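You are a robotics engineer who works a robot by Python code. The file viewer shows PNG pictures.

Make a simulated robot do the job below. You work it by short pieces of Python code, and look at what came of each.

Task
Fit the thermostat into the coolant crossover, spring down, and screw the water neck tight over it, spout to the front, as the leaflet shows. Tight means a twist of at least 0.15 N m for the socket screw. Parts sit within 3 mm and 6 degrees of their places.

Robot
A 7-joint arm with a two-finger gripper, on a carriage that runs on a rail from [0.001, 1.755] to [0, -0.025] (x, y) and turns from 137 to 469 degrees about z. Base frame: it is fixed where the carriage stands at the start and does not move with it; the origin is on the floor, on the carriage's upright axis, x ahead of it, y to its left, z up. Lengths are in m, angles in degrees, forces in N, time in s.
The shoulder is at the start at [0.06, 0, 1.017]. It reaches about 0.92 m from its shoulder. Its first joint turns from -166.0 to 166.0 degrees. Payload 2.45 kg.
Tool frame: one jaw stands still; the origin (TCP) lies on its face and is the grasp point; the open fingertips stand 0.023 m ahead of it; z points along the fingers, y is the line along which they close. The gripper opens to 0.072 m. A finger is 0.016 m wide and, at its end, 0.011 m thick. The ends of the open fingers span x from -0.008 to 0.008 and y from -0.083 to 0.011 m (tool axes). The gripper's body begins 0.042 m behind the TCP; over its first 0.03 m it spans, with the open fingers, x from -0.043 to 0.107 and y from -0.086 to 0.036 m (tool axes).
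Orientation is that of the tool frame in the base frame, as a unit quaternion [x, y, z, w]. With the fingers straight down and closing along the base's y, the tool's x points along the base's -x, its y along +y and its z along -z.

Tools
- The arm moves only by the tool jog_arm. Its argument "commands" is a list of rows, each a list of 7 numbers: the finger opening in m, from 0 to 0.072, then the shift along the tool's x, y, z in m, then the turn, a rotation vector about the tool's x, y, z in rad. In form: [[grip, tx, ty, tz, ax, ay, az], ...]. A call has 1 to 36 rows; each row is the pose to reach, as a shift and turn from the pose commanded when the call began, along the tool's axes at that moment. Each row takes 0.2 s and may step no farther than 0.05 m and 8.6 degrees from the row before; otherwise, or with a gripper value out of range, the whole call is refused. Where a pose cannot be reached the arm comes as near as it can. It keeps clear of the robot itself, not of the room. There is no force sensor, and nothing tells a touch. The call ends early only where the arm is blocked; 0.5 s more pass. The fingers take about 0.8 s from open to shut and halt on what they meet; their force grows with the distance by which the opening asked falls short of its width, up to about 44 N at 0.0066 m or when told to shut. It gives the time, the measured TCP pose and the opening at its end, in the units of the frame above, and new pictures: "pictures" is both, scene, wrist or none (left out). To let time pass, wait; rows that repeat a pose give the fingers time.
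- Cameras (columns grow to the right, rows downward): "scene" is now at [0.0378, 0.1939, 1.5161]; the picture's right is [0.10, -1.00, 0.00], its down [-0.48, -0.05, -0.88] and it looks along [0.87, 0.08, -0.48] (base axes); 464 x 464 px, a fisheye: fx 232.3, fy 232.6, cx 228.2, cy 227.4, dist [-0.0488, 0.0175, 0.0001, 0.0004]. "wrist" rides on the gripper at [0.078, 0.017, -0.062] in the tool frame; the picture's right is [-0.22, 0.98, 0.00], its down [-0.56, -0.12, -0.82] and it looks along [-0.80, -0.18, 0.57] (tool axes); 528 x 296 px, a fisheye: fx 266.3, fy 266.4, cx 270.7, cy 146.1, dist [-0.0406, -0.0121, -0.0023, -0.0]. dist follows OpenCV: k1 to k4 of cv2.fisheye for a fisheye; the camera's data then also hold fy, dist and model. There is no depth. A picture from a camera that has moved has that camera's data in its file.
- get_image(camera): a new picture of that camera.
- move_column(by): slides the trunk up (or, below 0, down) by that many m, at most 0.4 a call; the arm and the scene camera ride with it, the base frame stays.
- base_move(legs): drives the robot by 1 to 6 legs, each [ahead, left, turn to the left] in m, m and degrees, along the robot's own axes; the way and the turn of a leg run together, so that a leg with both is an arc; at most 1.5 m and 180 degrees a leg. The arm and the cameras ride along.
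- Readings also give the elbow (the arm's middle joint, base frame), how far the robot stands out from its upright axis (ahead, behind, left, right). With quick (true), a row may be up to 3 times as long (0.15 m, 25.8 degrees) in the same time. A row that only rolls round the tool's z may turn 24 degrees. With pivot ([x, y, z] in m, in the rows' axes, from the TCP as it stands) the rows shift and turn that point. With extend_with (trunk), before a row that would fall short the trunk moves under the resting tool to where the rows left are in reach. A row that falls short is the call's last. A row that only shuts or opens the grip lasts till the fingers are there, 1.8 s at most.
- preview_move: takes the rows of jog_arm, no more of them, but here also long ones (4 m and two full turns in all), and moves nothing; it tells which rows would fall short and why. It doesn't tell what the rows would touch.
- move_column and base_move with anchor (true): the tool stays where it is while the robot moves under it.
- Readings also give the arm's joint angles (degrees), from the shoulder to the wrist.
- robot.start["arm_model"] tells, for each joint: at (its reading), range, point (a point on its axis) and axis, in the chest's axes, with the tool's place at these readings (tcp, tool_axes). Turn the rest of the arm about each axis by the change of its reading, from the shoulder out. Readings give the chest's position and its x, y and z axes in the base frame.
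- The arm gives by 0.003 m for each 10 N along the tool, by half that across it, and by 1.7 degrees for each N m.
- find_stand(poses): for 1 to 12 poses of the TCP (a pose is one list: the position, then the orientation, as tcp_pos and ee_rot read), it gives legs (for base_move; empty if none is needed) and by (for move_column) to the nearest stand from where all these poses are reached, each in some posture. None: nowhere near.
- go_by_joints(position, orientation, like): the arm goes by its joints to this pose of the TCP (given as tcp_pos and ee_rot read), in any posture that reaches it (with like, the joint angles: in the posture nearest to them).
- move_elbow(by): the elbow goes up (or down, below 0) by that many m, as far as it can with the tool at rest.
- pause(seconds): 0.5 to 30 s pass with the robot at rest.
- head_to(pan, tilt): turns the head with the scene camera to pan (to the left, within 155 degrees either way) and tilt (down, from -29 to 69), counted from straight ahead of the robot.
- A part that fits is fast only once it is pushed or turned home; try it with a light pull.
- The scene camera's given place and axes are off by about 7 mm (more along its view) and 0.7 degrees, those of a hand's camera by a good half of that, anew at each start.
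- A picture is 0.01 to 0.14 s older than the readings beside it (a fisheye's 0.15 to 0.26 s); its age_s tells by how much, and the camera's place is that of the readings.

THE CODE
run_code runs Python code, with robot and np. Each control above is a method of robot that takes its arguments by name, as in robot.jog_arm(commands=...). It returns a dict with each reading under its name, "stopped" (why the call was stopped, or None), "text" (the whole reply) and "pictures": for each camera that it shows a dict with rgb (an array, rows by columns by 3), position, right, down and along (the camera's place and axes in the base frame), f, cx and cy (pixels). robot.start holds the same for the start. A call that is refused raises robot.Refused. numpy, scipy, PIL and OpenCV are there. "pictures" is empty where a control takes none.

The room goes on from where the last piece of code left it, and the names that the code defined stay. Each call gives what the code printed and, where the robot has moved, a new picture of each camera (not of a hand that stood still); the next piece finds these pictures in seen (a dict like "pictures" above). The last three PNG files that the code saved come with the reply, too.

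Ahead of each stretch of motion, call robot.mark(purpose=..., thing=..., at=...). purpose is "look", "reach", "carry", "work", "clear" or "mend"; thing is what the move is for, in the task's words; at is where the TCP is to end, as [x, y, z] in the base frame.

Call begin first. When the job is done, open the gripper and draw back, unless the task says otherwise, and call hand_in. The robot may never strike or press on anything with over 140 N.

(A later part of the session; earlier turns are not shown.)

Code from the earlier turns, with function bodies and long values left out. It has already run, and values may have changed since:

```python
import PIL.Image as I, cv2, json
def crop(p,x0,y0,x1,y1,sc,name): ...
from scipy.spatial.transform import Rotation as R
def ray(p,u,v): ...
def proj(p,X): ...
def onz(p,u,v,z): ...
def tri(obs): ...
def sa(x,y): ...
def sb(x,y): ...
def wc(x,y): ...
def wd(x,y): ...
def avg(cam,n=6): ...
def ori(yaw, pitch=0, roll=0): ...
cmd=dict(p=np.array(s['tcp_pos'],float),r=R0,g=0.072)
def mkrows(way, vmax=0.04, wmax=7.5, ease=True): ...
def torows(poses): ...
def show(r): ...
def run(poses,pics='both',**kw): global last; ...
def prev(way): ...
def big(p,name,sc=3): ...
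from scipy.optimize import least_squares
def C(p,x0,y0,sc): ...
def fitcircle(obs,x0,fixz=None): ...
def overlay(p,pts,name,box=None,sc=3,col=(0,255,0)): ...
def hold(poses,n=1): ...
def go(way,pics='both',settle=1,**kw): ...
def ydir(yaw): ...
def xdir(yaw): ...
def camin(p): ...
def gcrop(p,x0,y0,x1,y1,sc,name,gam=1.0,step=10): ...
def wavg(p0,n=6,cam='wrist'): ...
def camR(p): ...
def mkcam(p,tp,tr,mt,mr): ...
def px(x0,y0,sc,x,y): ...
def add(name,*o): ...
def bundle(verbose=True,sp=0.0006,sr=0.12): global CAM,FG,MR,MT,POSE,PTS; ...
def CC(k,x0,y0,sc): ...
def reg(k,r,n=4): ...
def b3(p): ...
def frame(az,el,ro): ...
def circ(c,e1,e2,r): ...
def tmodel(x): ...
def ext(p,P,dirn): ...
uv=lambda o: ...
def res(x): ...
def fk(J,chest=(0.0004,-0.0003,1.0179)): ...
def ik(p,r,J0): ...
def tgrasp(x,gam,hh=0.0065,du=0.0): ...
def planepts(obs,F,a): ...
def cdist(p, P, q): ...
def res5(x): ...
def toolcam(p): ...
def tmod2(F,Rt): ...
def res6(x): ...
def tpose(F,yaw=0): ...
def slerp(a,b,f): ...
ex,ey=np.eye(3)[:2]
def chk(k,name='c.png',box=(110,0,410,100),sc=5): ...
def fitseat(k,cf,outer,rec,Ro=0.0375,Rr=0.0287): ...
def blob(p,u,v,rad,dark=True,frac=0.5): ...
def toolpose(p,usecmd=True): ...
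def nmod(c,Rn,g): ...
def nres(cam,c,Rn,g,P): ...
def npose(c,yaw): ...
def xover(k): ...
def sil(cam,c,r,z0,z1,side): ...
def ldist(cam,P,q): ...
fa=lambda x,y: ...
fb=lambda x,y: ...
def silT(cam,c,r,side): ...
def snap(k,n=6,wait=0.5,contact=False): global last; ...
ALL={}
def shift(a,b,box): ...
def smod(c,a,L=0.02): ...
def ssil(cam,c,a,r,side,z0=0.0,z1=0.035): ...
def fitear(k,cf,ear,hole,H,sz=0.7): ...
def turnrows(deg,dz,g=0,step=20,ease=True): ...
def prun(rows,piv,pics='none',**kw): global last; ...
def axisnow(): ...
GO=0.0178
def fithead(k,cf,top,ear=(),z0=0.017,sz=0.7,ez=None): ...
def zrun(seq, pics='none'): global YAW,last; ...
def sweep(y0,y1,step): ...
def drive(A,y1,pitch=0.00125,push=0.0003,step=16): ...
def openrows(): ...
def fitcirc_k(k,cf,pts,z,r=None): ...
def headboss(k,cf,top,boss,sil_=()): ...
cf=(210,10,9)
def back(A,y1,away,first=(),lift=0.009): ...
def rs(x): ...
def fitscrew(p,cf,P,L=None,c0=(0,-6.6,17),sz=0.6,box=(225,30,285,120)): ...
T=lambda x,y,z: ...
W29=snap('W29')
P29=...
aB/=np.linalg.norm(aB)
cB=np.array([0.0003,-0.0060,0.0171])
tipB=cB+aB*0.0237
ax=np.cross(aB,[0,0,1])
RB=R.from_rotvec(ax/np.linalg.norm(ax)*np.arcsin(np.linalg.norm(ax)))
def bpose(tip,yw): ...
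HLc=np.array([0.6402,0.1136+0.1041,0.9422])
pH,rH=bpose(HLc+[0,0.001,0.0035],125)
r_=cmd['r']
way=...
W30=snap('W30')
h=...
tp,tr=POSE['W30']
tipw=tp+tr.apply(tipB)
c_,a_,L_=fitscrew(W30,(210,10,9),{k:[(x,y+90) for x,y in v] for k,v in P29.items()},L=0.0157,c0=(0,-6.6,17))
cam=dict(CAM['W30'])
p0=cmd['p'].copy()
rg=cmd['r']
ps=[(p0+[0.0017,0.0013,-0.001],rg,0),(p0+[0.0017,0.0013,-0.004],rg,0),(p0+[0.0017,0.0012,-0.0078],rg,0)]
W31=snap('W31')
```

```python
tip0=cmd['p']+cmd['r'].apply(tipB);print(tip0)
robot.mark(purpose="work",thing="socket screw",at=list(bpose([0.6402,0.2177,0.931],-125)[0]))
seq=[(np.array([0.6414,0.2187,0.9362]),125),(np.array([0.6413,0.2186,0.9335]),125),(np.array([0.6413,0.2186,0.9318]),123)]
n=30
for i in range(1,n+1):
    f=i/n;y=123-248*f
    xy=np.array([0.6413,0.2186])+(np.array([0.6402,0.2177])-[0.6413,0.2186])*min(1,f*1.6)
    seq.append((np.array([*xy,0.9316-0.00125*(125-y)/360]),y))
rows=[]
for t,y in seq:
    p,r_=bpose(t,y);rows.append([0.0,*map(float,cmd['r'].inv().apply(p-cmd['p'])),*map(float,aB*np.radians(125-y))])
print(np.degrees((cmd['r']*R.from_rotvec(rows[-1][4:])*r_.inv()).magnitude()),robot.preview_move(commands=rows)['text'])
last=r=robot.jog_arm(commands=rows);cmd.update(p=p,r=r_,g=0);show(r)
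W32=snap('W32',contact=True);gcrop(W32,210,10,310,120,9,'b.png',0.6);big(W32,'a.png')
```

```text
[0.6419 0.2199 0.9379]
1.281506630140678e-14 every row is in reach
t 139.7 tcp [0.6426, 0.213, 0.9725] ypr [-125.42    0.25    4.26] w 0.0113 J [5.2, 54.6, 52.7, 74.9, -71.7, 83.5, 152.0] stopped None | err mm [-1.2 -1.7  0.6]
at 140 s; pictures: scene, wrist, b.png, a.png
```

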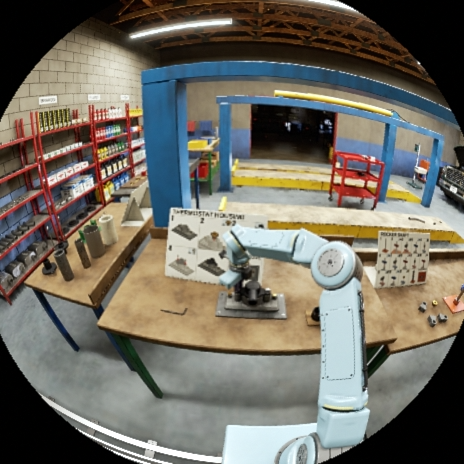

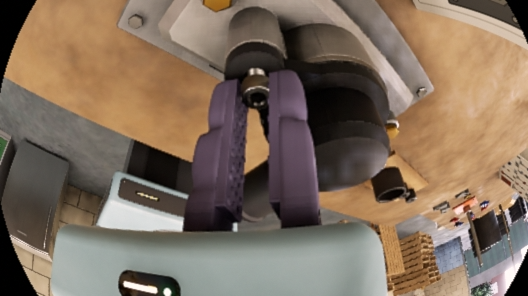

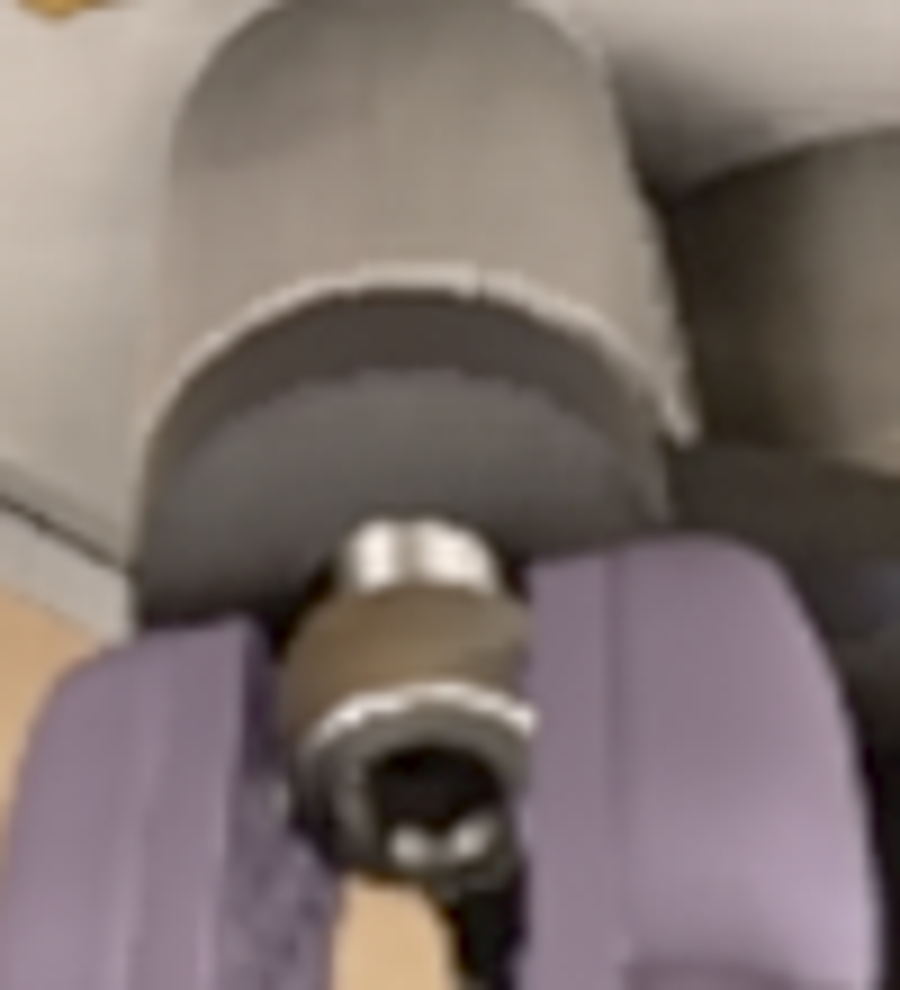

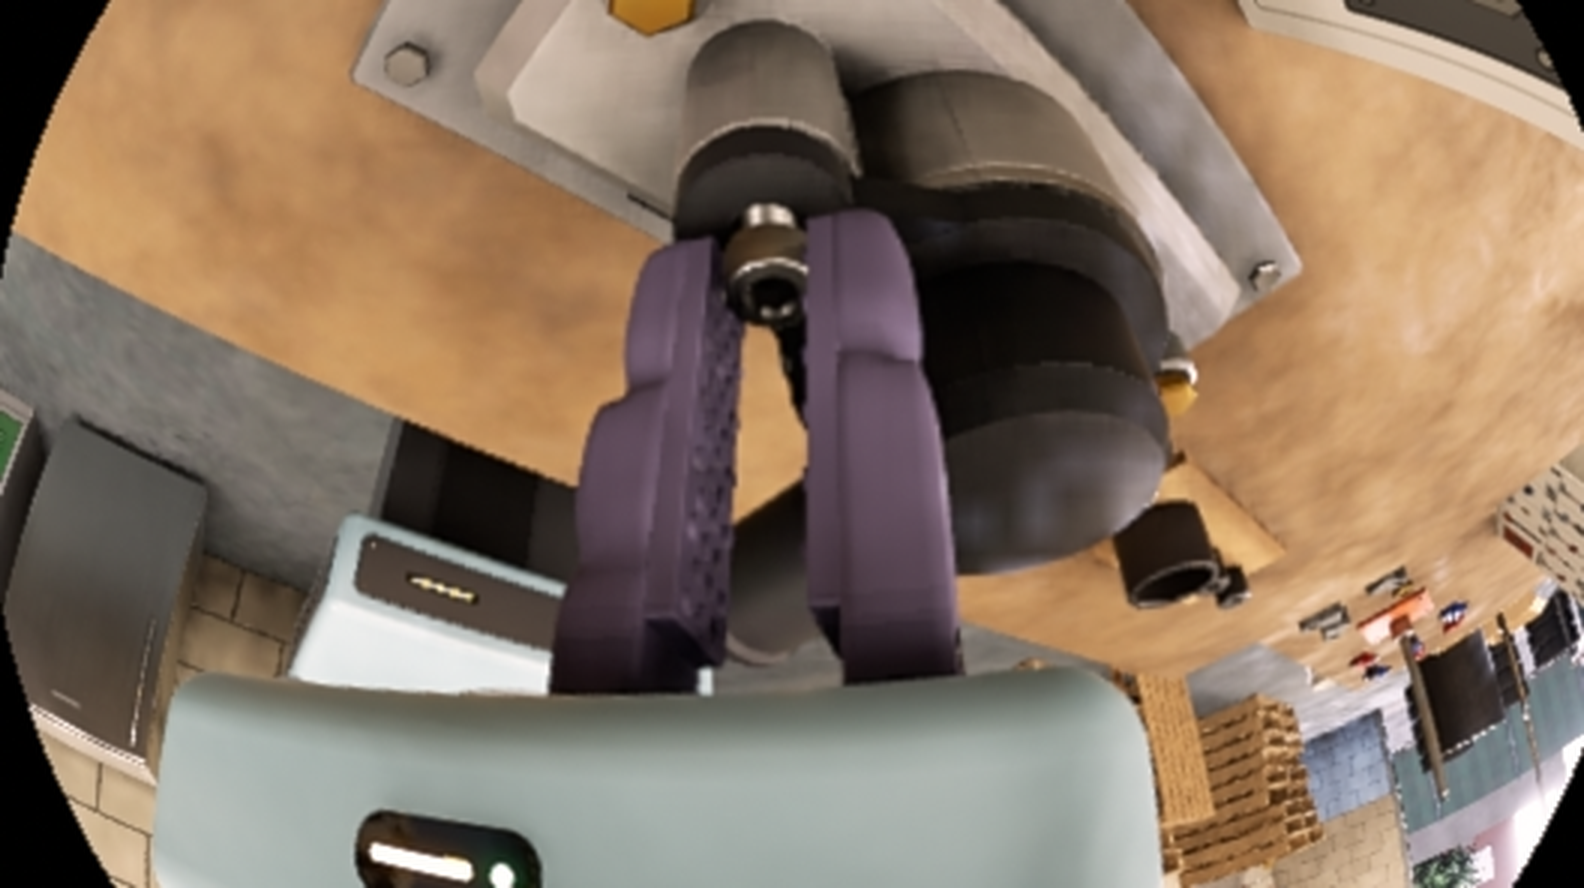

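```python
B32=[(140,450),(185,365),(270,298),(350,270),(430,265),(520,280),(610,325),(675,390),(697,435)]
c_,d_=headboss('W32',cf,[(288,775),(320,722),(375,692),(440,685),(500,698),(535,718),(340,870),(420,890),(490,882)],B32)
def fitcirc_k(k,cf,pts,z,r,x0=(640,217)):
    cam=CAM[k]
    def rs(x): return np.array([cdist(cam,circ(np.array([x[0]*1e-3,x[1]*1e-3,z]),ex,ey,r),px(*cf,*q)) for q in pts])
    o=least_squares(rs,x0);return o.x.round(2),o.fun.round(1)
print(fitcirc_k('W32',cf,B32,0.934,0.0146),fitcirc_k('W32',cf,[(150,455),(200,372),(280,312),(360,290),(430,286),(520,302),(600,350),(655,415)],0.934,0.01335))
```

```text
W32 head in tool [-0.63 -5.98 18.36 23.05] [0.28 0.11 0.32 0.25] [ 0.5  0.5  0.4  0.1 -0.1 -0.1  0.2  0.1  0.4  0.2  0.   0.   0.  -0.3
 -0.4 -0.2  0.6  1.1 -0.9] cmd world [0.6398 0.2169 0.9532]
(array([639.84, 216.45]), array([-0.1,  0.1,  0.3,  0.3, -0.1, -0.3, -0.4,  0.1,  0.4])) (array([639.6, 216.9]), array([ 0.3, -0.1,  0.2, -0.2, -0.2,  0. , -0.1,  0.4]))
at 140 s; pictures: none, as the robot has not moved
```

```python
def headboss(k,cf,top,boss):
    p=ALL[k];tc=toolcam(p);tp,tr=POSE[k];X,Y=tr.inv().apply([ex,ey]);Zd=tr.inv().apply([0,0,-1])
    bz=tr.inv().apply(np.array([0.64,0.113 if tp[1]<0.165 else 0.217,0.934])-tp)[2]
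    def rs(x):
        c=x[:3]*1e-3
        return np.r_[[cdist(tc,circ(c,X,Y,0.0064),px(*cf,*q))/.4 for q in top],[cdist(tc,circ(c+Zd*x[3]*1e-3,X,Y,0.0146),px(*cf,*q))/.4 for q in boss],(x[2]+x[3]-bz*1e3)/0.6]
    o=least_squares(rs,[-1,-8,16.5,bz*1e3-16.5]);c=o.x[:3]*1e-3
    print(k,'head in tool',o.x.round(2),np.sqrt(np.diag(np.linalg.inv(o.jac.T@o.jac))).round(2),(o.fun*.4).round(1),'cmd world',p['cmdp']+p['cmdr'].apply(c))
    return c,o.x[3]
c_,d_=headboss('W32',cf,[(288,775),(320,722),(375,692),(440,685),(500,698),(535,718),(340,870),(420,890),(490,882)],B32)
```

```text
W32 head in tool [ 0.8  -5.57 16.8  21.97] [0.28 0.11 0.32 0.25] [ 0.2  0.3  0.2 -0.1 -0.3 -0.4 -0.1 -0.2  0.1 -0.3 -0.1  0.2  0.2 -0.1
 -0.2 -0.3  0.2  0.6 -0.1] cmd world [0.6408 0.2179 0.9548]
at 140 s; pictures: none, as the robot has not moved
```

```python
AXL=np.array([0.6403,0.2178]);ZHL=0.9556
p0=cmd['p'].copy();rg=cmd['r']
a=np.array([*AXL,ZHL+0.0165])
robot.mark(purpose="work",thing="socket screw",at=[0.6403,0.2178,0.969])
ps=[(p0+[0,0,0.0007],rg,GO),(a+[0,0,0.0005]-ori(-125).apply([0,-GO/2,0]),ori(-125),GO)]
r=run(ps,'none');YAW=-125.0
for i in range(3):
    r=back([*AXL,ZHL+0.0162],128,0.002,first=openrows() if cmd['g']==0 else ())
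    if r['stopped']: break
    r=drive([*AXL,ZHL+0.0162],-127);ZHL-=0.00125*255/360
    if r['stopped'] or not 0.0105<r['width']<0.013: break
r=zrun(openrows())
W33=snap('W33');gcrop(W33,210,10,310,120,9,'b.png',0.6);big(W33,'a.png');print(ZHL)
```

```text
t 141.7 tcp [0.6483, 0.2117, 0.9723] ypr [-124.97    0.11   -0.2 ] w 0.017 J [5.6, 56.4, 53.3, 71.3, -69.2, 86.5, 146.7] stopped None | err mm [ 0.7 -1.  -0.3]
t 146.9 tcp [0.6318, 0.2115, 0.9714] ypr [128.05   0.05   0.1 ] w 0.017 J [11.0, 61.4, 67.6, 75.5, -84.1, 93.7, -100.9] stopped None | err mm [-1.5 -0.8 -0.4]
t 151.6 tcp [0.6449, 0.2137, 0.9716] ypr [-127.02   -0.31   -0.15] w 0.0115 J [6.0, 57.0, 55.0, 71.8, -71.3, 87.5, 149.8] stopped None | err mm [-0.7 -0.1  1. ]
t 157.3 tcp [0.6335, 0.2123, 0.9708] ypr [128.05  -0.26  -0.  ] w 0.0176 J [11.0, 61.6, 67.9, 75.4, -84.3, 93.8, -101.0] stopped None | err mm [ 0.2 -0.  -0.1]
t 162.2 tcp [0.6455, 0.2139, 0.9705] ypr [-127.13   -0.     -0.26] w 0.0119 J [6.3, 57.1, 55.3, 72.1, -71.3, 87.1, 150.2] stopped None | err mm [-0.1  0.1  0.8]
t 168.0 tcp [0.6321, 0.21, 0.9692] ypr [128.15   0.2    0.16] w 0.0181 J [11.0, 61.5, 67.5, 75.8, -84.2, 93.3, -100.6] stopped None | err mm [-1.2 -2.3 -0.8]
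t 172.8 tcp [0.6448, 0.213, 0.9694] ypr [-127.02   -0.05   -0.15] w 0.0121 J [6.6, 57.6, 56.4, 72.1, -72.8, 87.8, 150.3] stopped None | err mm [-0.8 -0.8  0.6]
t 173.7 tcp [0.6473, 0.2105, 0.9699] ypr [-127.18   -0.1    -0.05] w 0.0181 J [6.6, 57.8, 56.2, 71.7, -72.7, 88.0, 150.0] stopped None | err mm [-0.1 -1.9  1.1]
0.9529437500000001
at 174 s; pictures: scene, wrist, b.png, a.png
```

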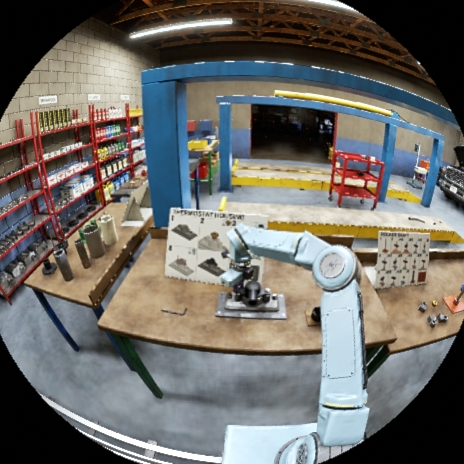

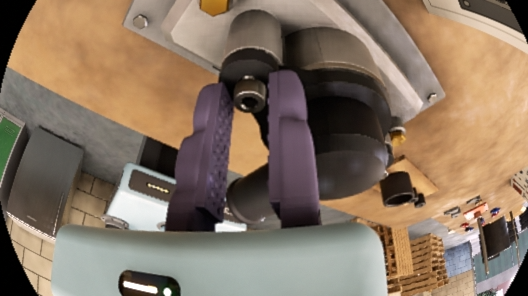

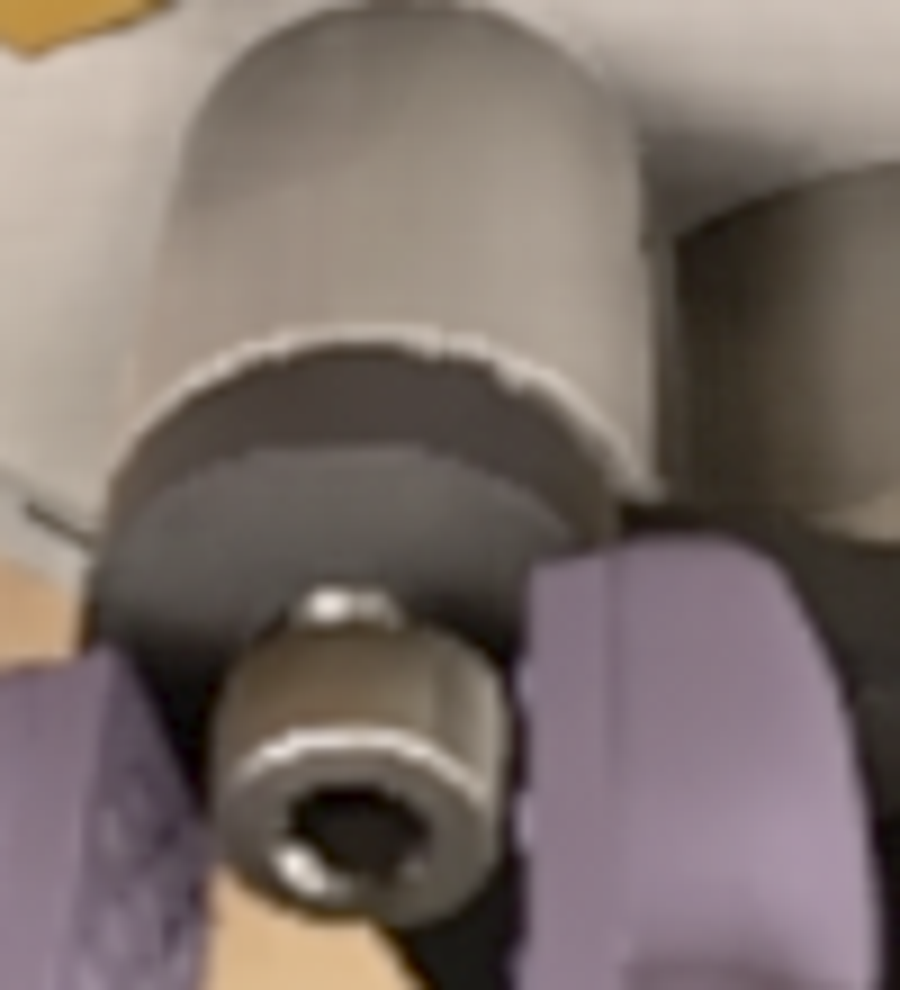

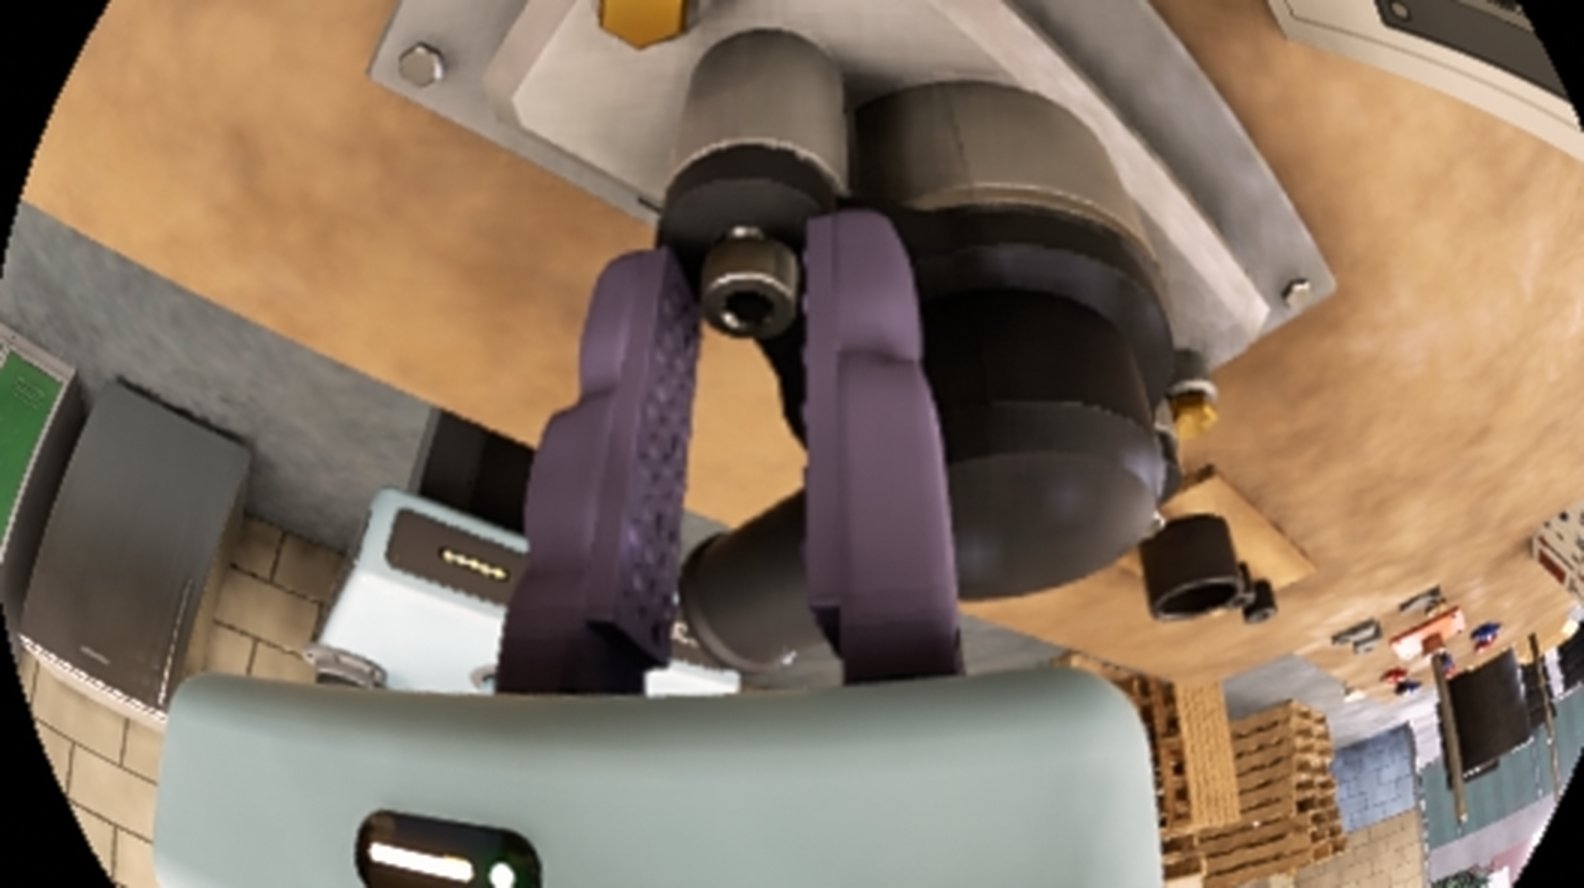

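```python
B33=[(103,490),(150,413),(230,355),(310,329),(390,323),(480,338),(570,385),(635,448),(660,490)]
c_,d_=headboss('W33',cf,[(218,820),(250,760),(350,728),(435,743),(485,790),(497,845),(450,903),(360,928),(270,900)],B33)
print(fitcirc_k('W33',cf,B33,0.934,0.0146),fitcirc_k('W33',cf,[(112,495),(165,422),(240,370),(320,347),(390,343),(480,362),(560,410),(610,470)],0.934,0.01335))
```

```text
W33 head in tool [-0.18 -9.15 16.13 19.51] [0.3  0.12 0.32 0.24] [-0.   0.  -0.   0.3 -0.3 -0.3 -0.2  0.3 -0.1 -0.1 -0.2 -0.1  0.   0.1
  0.2 -0.2 -0.   0.3  0.1] cmd world [0.64   0.2178 0.9527]
(array([639.92, 216.45]), array([-0. , -0.1, -0. ,  0.1,  0.1,  0.1, -0.3, -0.2,  0.2])) (array([639.64, 216.94]), array([ 0.4, -0.4, -0.2, -0. ,  0.2,  0.3, -0. , -0.2]))
at 174 s; pictures: none, as the robot has not moved
```

```python
AXL=np.array([0.6402,0.2178]);ZHL=0.9529
for i in range(3):
    r=back([*AXL,ZHL+0.0164],128,0.002,first=openrows() if cmd['g']==0 else ())
    if r['stopped']: break
    r=drive([*AXL,ZHL+0.0164],-127,push=0.0001);ZHL-=0.00125*255/360
    if r['stopped'] or not 0.0105<r['width']<0.013: break
W34a=snap('W34a',contact=True)
r=zrun(openrows())
W34=snap('W34');gcrop(W34,210,10,310,120,9,'b.png',0.6);big(W34,'a.png');print(ZHL)
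```

```text
t 179.4 tcp [0.632, 0.2111, 0.97] ypr [128.2    0.05   0.1 ] w 0.0181 J [11.0, 61.4, 67.4, 75.8, -84.0, 93.3, -100.8] stopped None | err mm [-1.2 -1.2  0.7]
t 184.2 tcp [0.6443, 0.2142, 0.9691] ypr [-127.02   -0.1    -0.05] w 0.0111 J [6.7, 57.8, 57.0, 72.2, -73.5, 88.1, 150.7] stopped None | err mm [-1.2  0.4  0.8]
t 189.9 tcp [0.631, 0.2118, 0.9699] ypr [127.9    0.05  -0.15] w 0.0176 J [11.3, 61.9, 68.1, 76.2, -84.8, 93.3, -100.1] stopped None | err mm [-2.2 -0.5  1.5]
t 194.7 tcp [0.6445, 0.214, 0.969] ypr [-127.28   -0.15    0.05] w 0.0114 J [6.9, 58.3, 57.5, 72.1, -74.0, 88.4, 151.0] stopped None | err mm [-1.   0.2  1.6]
t 200.5 tcp [0.6332, 0.211, 0.9689] ypr [128.05   0.2    0.16] w 0.0169 J [11.2, 62.1, 68.3, 76.0, -85.3, 93.7, -100.2] stopped None | err mm [ 0.  -1.3  1.4]
t 205.3 tcp [0.6459, 0.2136, 0.9675] ypr [-127.02    0.05   -0.1 ] w 0.0116 J [7.7, 59.2, 59.5, 72.5, -76.1, 89.0, 151.4] stopped None | err mm [ 0.4 -0.2  1. ]
t 206.8 tcp [0.6457, 0.2123, 0.9683] ypr [-126.92    0.1    -0.2 ] w 0.0175 J [7.8, 59.2, 59.4, 72.2, -76.0, 89.1, 151.0] stopped None | err mm [-1.6 -0.1  1.8]
0.95024375
at 207 s; pictures: scene, wrist, b.png, a.png
```

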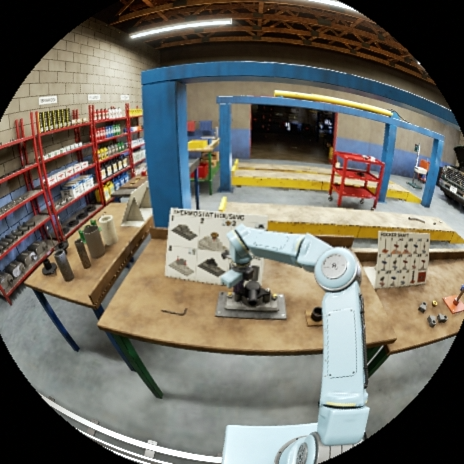

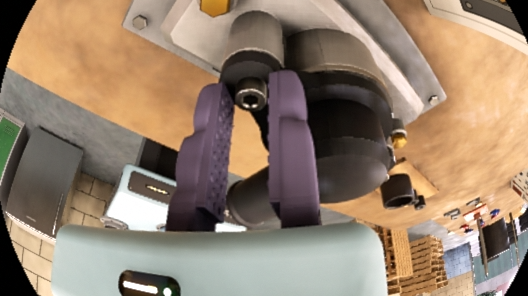

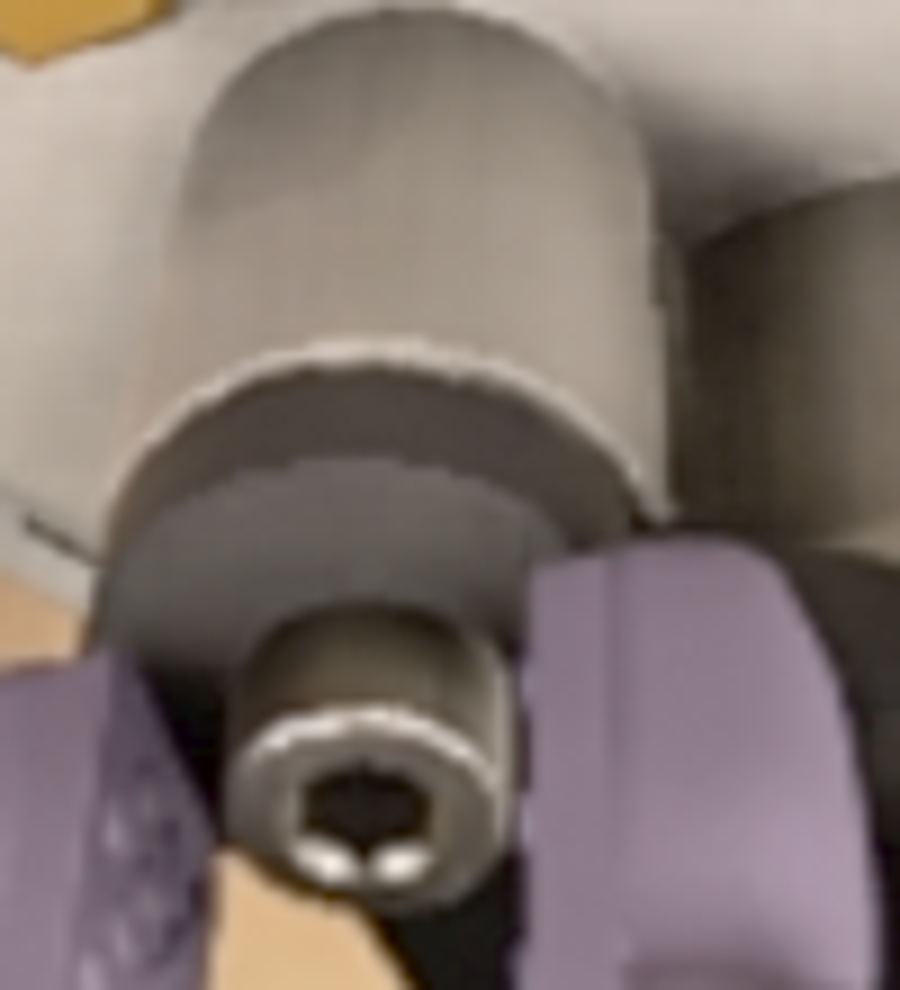

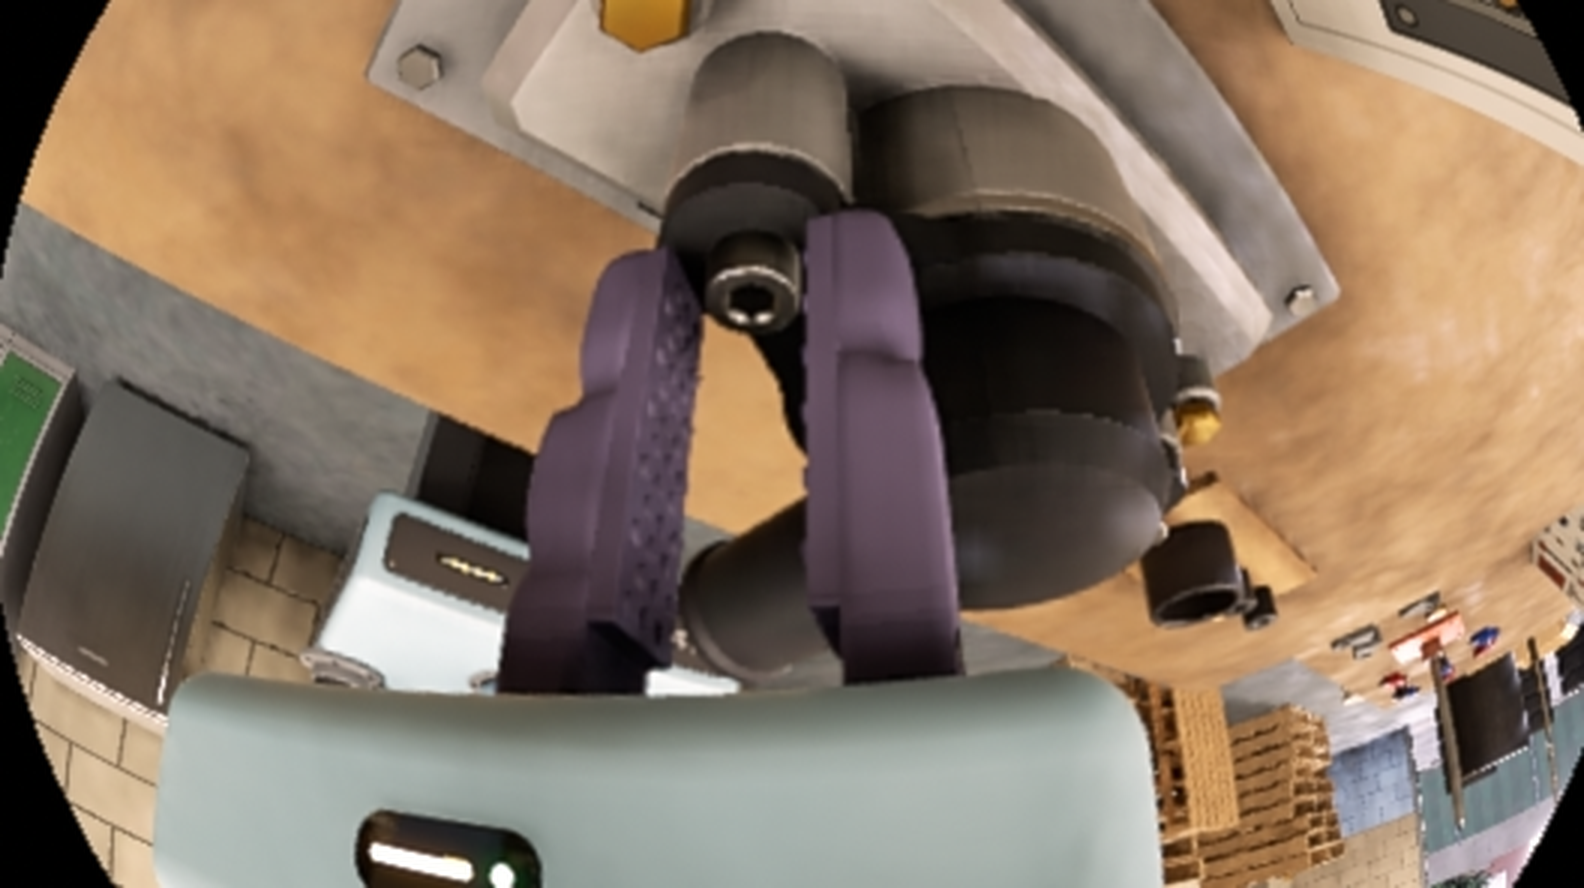

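```python
B34=[(103,520),(150,435),(230,372),(310,345),(390,338),(480,353),(570,398),(640,468),(670,512)]
c_,d_=headboss('W34',cf,[(226,797),(258,738),(358,705),(443,722),(493,768),(504,823),(458,882),(368,906),(278,878)],B34)
print(fitcirc_k('W34',cf,B34,0.934,0.0146),fitcirc_k('W34',cf,[(112,525),(165,445),(240,390),(320,366),(390,361),(480,380),(560,425),(620,490)],0.934,0.01335))
def relrot(ka,kb,verbose=True):
    A=ALL[ka]['f32'].mean(2).astype(np.uint8);B=ALL[kb]['f32'].mean(2).astype(np.uint8);cam=CAM[ka]
    m=np.full(A.shape,255,np.uint8);m[60:,160:328]=0;m[218:,45:392]=0
    yy,xx=np.mgrid[:296,:528];m[np.hypot(xx-270.7,yy-146.1)>250]=0;m[:6]=0;m[-6:]=0
    P=cv2.goodFeaturesToTrack(A,400,0.01,5,mask=m);Q,st,_=cv2.calcOpticalFlowPyrLK(A,B,P,None,winSize=(13,13),maxLevel=2,criteria=(3,50,0.001))
    Xs=[];Qs=[];ws=[]
    for p,q,ok in zip(P[:,0],Q[:,0],st[:,0]):
        if not ok: continue
        o,d=ray(cam,*p);t=2.5
        if d[2]<-0.02:
            X=o+d*(0.865-o[2])/d[2]
            if X[0]>0.49 and X[0]<0.73 and -0.9<X[1]<0.7:
                Xn=o+d*(0.93-o[2])/d[2]
                if abs(Xn[0]-0.63)<0.075 and abs(Xn[1]-0.165)<0.11: continue
                t=(0.865-o[2])/d[2]
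            elif X[0]>=0.73 or X[0]>0.46: continue
            else: t=min(2.5,-o[2]/d[2]*0.8)
        Xs.append(o+d*t);Qs.append(q)
    Xs=np.array(Xs);Qs=np.array(Qs);Rc=camR(cam)
    def rs(x):
        M=(R.from_rotvec(np.radians(x[3:]))*Rc).as_matrix();q=dict(cam);q.update(position=cam['position']+x[:3]*1e-3,right=M[:,0],down=M[:,1],along=M[:,2])
        return (proj(q,Xs)-Qs).ravel()/0.1
    o=least_squares(rs,np.zeros(6),loss='cauchy')
    if verbose: print(ka,'->',kb,'n',len(Xs),'shift mm',o.x[:3].round(2),'rot deg (base)',o.x[3:].round(3),'med res px',np.median(np.abs(o.fun))*.1)
    return o.x
relrot('W34a','W34');relrot('W33','W34')
```

```text
W34 head in tool [ 0.04 -8.77 17.23 16.53] [0.3  0.12 0.33 0.23] [ 0.   0.   0.   0.1 -0.3 -0.3 -0.1  0.2 -0.1 -0.4 -0.5  0.   0.2  0.3
  0.2 -0.2 -0.4  0.4  0.3] cmd world [0.6403 0.2178 0.9493]
(array([639.77, 217.1 ]), array([-0.3, -0.4,  0.1,  0.3,  0.4,  0.2, -0.3, -0.6,  0.2])) (array([639.44, 217.49]), array([ 0.3, -0.5, -0.1,  0.1,  0.3,  0.1, -0.2, -0. ]))
W34a -> W34 n 185 shift mm [ 1.18 -2.22 -0.07] rot deg (base) [0.027 0.021 0.283] med res px 0.130940975043643
W33 -> W34 n 197 shift mm [-0.77  0.21 -1.81] rot deg (base) [ 0.17  -0.174  0.159] med res px 0.1496447129543128
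at 207 s; pictures: none, as the robot has not moved
```

```python
A=[0.6403,0.2178,0.9662]
r=back(A,128,0.002)
r=drive(A,-110,pitch=0.0005,push=0.0,step=13)
W35a=snap('W35a',contact=True)
a=cmd['p']+cmd['r'].apply([0,-0.0066,0])
r=zrun([(a,YAW,-0.0066,GO)])
W35=snap('W35',contact=True)
relrot('W35a','W35')
o=I.new('RGB',(1440,792));o.paste(gcrop(W35a,210,10,300,109,8,None,.6),(0,0));o.paste(gcrop(W35,210,10,300,109,8,None,.6),(720,0));o.save('b.png')
```

```text
t 212.4 tcp [0.6314, 0.2111, 0.9683] ypr [127.95   0.31   0.11] w 0.0175 J [11.4, 62.5, 68.8, 76.1, -85.9, 94.0, -100.1] stopped None | err mm [-1.9 -1.2  2.1]
t 217.8 tcp [0.6459, 0.2148, 0.9668] ypr [-109.79   -0.03   -0.16] w 0.0114 J [7.7, 59.7, 60.4, 71.8, -77.3, 90.3, 133.8] stopped None | err mm [-0.6 -0.7  0.9]
t 218.9 tcp [0.6458, 0.214, 0.9678] ypr [-110.04   -0.03   -0.16] w 0.0175 J [7.7, 59.7, 60.4, 71.7, -77.2, 90.3, 134.0] stopped None | err mm [-0.7 -1.5  1.9]
W35a -> W35 n 130 shift mm [ 0.54 -1.59 -0.55] rot deg (base) [-0.011  0.023 -0.246] med res px 0.16088423849024736
at 219 s; pictures: scene, wrist, b.png
```

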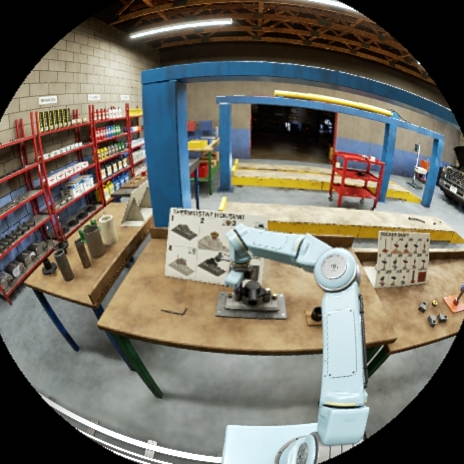

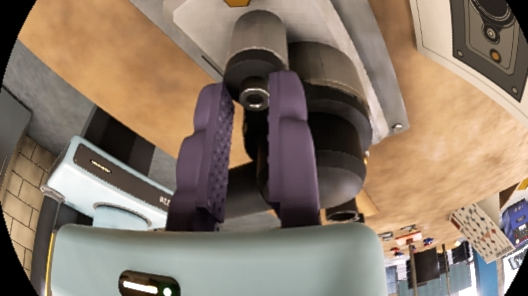

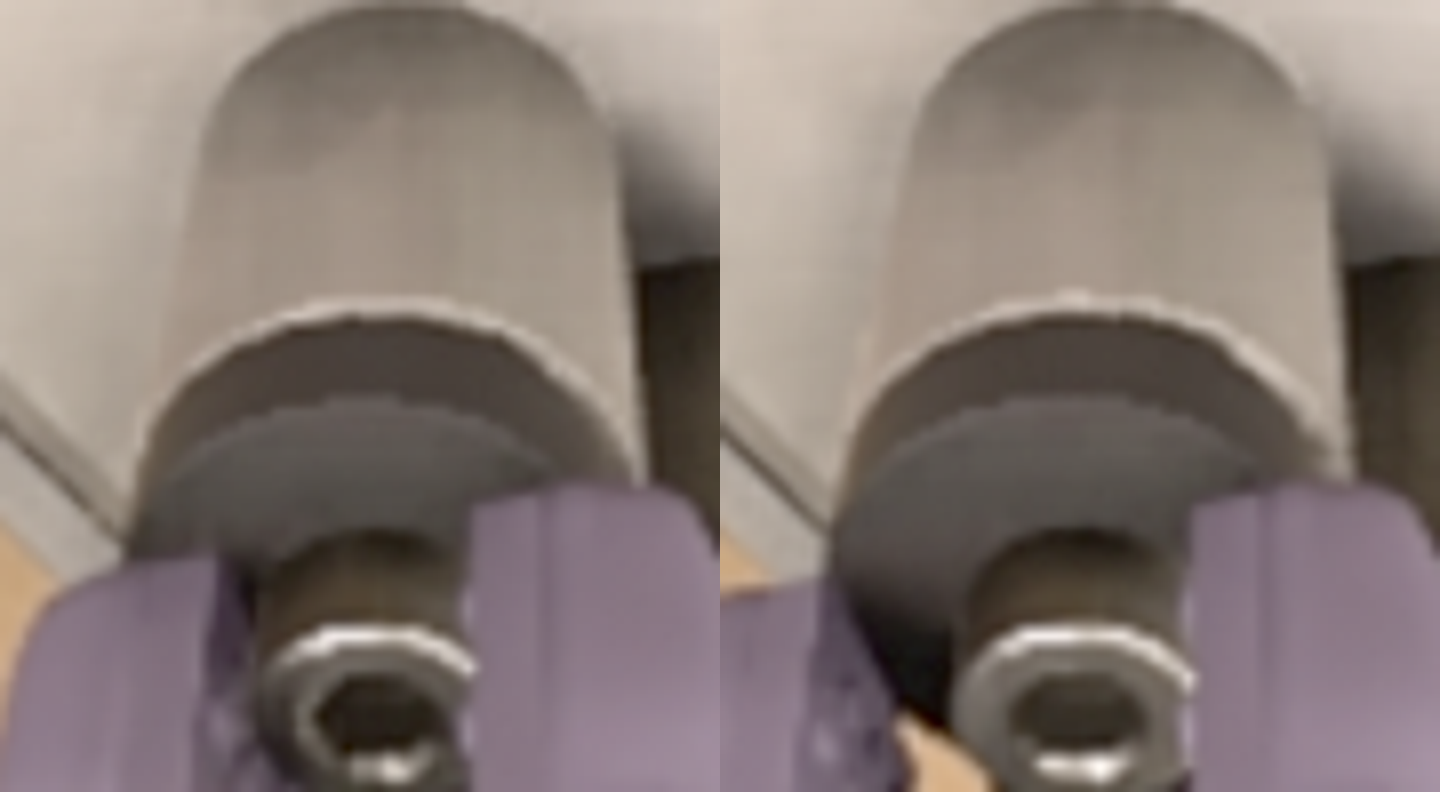

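```python
def fromres(k,r):
    p=dict(r['pictures']['wrist']);ps=[robot.get_image(camera='wrist')['pictures']['wrist']['rgb'] for _ in range(5)]+[p['rgb']]
    p['f32']=np.mean(ps,0);p['rgb']=p['f32'].round().astype(np.uint8)
    p.update(tcp=np.array(r['tcp_pos']),rot=R.from_quat(r['ee_rot']),cmdp=cmd['p'].copy(),cmdr=cmd['r'],contact=True)
    tp,tr=toolpose(p);POSE[k]=(tp,tr);CAM[k]=mkcam(p,tp,tr,MT,MR);ALL[k]=p;print(k,'age',p['age_s'],'t',r['time_s']);return p
a=cmd['p']+cmd['r'].apply([0,-0.0066,0])
seq=[(a,-110,-0.0066,0),(a,-110,-0.0066,0)]+[(a,y,-0.0066,0) for y in (-114,-121,-128,-132,-134,-135,-135)]
r=zrun(seq,'wrist');fromres('T0',r)
for k in ('T1','T2','T3'): snap(k,contact=True);show(last)
r=zrun([(a,YAW,-0.0066,GO)])
W36=snap('W36',contact=True)
for k in ('T0','T1','T2','T3'): relrot(k,'W36')
o=I.new('RGB',(1500,500))
for i,k in enumerate(('W34','W35','W36')): o.paste(gcrop(ALL[k],233,80,273,120,12.5,None,.6),(500*i,0))
o.save('b.png')
```

```text
t 221.8 tcp [0.6444, 0.2127, 0.968] ypr [-134.97    0.15   -0.06] w 0.0122 J [7.7, 58.7, 58.9, 72.6, -75.3, 88.7, 159.2] stopped None | err mm [-0.6 -0.4  2.1]
T0 age 0.231 t 221.8
t 222.3 tcp [0.6444, 0.2127, 0.968] ypr [-135.08    0.09   -0.21] w 0.0115 J [7.7, 58.7, 58.9, 72.6, -75.2, 88.7, 159.3] stopped None | err mm [-0.6 -0.4  2.1]
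t 222.9 tcp [0.6444, 0.2127, 0.968] ypr [-135.08    0.09   -0.21] w 0.0115 J [7.7, 58.7, 58.9, 72.6, -75.2, 88.7, 159.3] stopped None | err mm [-0.6 -0.4  2.1]
t 223.4 tcp [0.6444, 0.2127, 0.968] ypr [-135.08    0.09   -0.21] w 0.0115 J [7.7, 58.7, 58.9, 72.6, -75.2, 88.7, 159.3] stopped None | err mm [-0.6 -0.4  2.1]
t 224.1 tcp [0.6437, 0.2125, 0.9672] ypr [-135.33   -0.02   -0.26] w 0.0177 J [7.8, 58.7, 58.9, 72.7, -75.2, 88.6, 159.5] stopped None | err mm [-1.3 -0.6  1.3]
T0 -> W36 n 228 shift mm [ 0.49 -2.4  -0.02] rot deg (base) [ 0.11  -0.057 -0.878] med res px 0.12185258008095445
T1 -> W36 n 220 shift mm [ 0.12 -0.93  0.14] rot deg (base) [ 0.044 -0.044 -0.185] med res px 0.10391032998812477
T2 -> W36 n 246 shift mm [ 0.11 -0.77  0.54] rot deg (base) [ 0.051 -0.036 -0.151] med res px 0.26834343638913083
T3 -> W36 n 235 shift mm [ 0.05 -0.51  0.07] rot deg (base) [ 0.009 -0.033 -0.132] med res px 0.25655991748270424
at 225 s; pictures: scene, wrist, b.png
```

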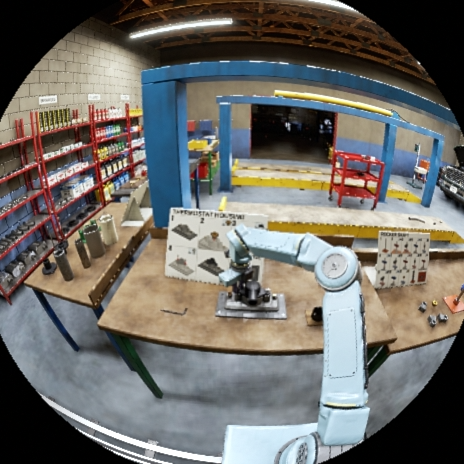

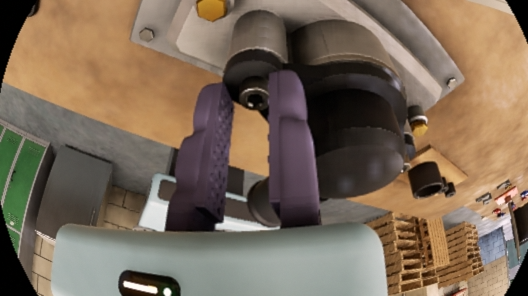

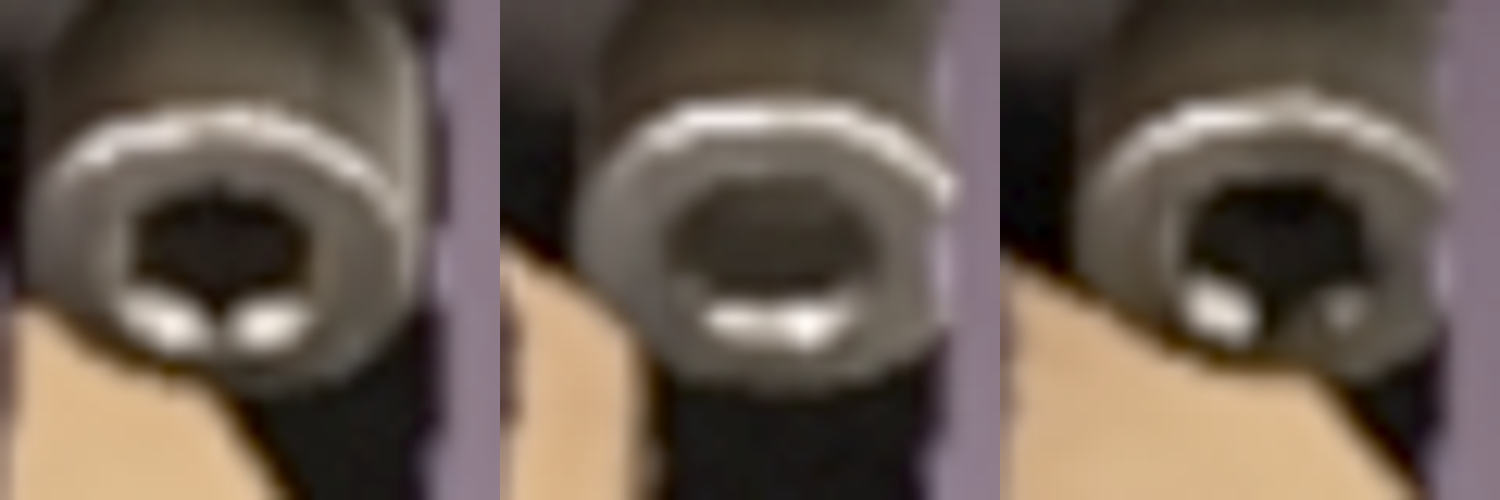

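```python
headboss('W36',(233,80,12.5),[(1078-1000,225),(1105-1000,155),(1180-1000,108),(1280-1000,95),(1380-1000,125),(1440-1000,185),(1400-1000,360)],[]) if False else None
AXc=np.array([0.6401,0.1137]);ZH=0.9508
robot.mark(purpose="reach",thing="socket screw",at=list(np.array([*AXc,ZH+0.0164])-ori(100).apply([0,-GO/2,0])))
aL=cmd['p']+cmd['r'].apply([0,-0.0066,0]);aR=np.array([*AXc,ZH+0.0164])
seq=[(aL+[0,0,0.001],-135,-GO/2,GO),(aL+[0,0.001,0.012],-129,-GO/2,GO),(aL+[0,0.001,0.026],-121,-GO/2,GO)]
n=25
for i in range(1,n+1):
    f=i/n;s_=f*f*(3-2*f)
    seq.append((np.array([aL[0],aL[1]+0.001+(aR[1]-0.001-aL[1]-0.001)*s_,0.9655+0.030+0.009*min(1,f*6,(1-f)*6+0.2)]),-121+207*f,-GO/2,GO))
seq+=[(aR+[0,-0.001,0.02],94,-GO/2,GO),(aR+[0,0,0.010],99,-GO/2,GO),(aR+[0,0,0.004],100,-GO/2,GO),(aR,100,-GO/2,GO)]
print([(np.round(q[0],3).tolist(),round(q[1])) for q in seq[2:12]+seq[-10:]])
r=zrun(seq)
W37=snap('W37');gcrop(W37,210,10,310,120,9,'b.png',0.6);big(W37,'a.png')
```

```text
[([0.64, 0.219, 0.992], -121), ([0.64, 0.218, 0.998], -113), ([0.64, 0.217, 1.0], -104), ([0.64, 0.215, 1.002], -96), ([0.64, 0.212, 1.004], -88), ([0.64, 0.208, 1.004], -80), ([0.64, 0.203, 1.004], -71), ([0.64, 0.199, 1.004], -63), ([0.64, 0.193, 1.004], -55), ([0.64, 0.187, 1.004], -46), ([0.64, 0.124, 1.004], 45), ([0.64, 0.12, 1.004], 53), ([0.64, 0.117, 1.004], 61), ([0.64, 0.115, 1.002], 69), ([0.64, 0.113, 0.999], 78), ([0.64, 0.113, 0.997], 86), ([0.64, 0.113, 0.987], 94), ([0.64, 0.114, 0.977], 99), ([0.64, 0.114, 0.971], 100), ([0.64, 0.114, 0.967], 100)]
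t 231.2 tcp [0.6308, 0.1121, 0.9665] ypr [99.98  0.07  0.09] w 0.0179 J [24.2, 60.7, 70.8, 83.8, -85.0, 91.6, -76.6] stopped None | err mm [-0.5 -0.1 -0.7]
at 232 s; pictures: scene, wrist, b.png, a.png
```

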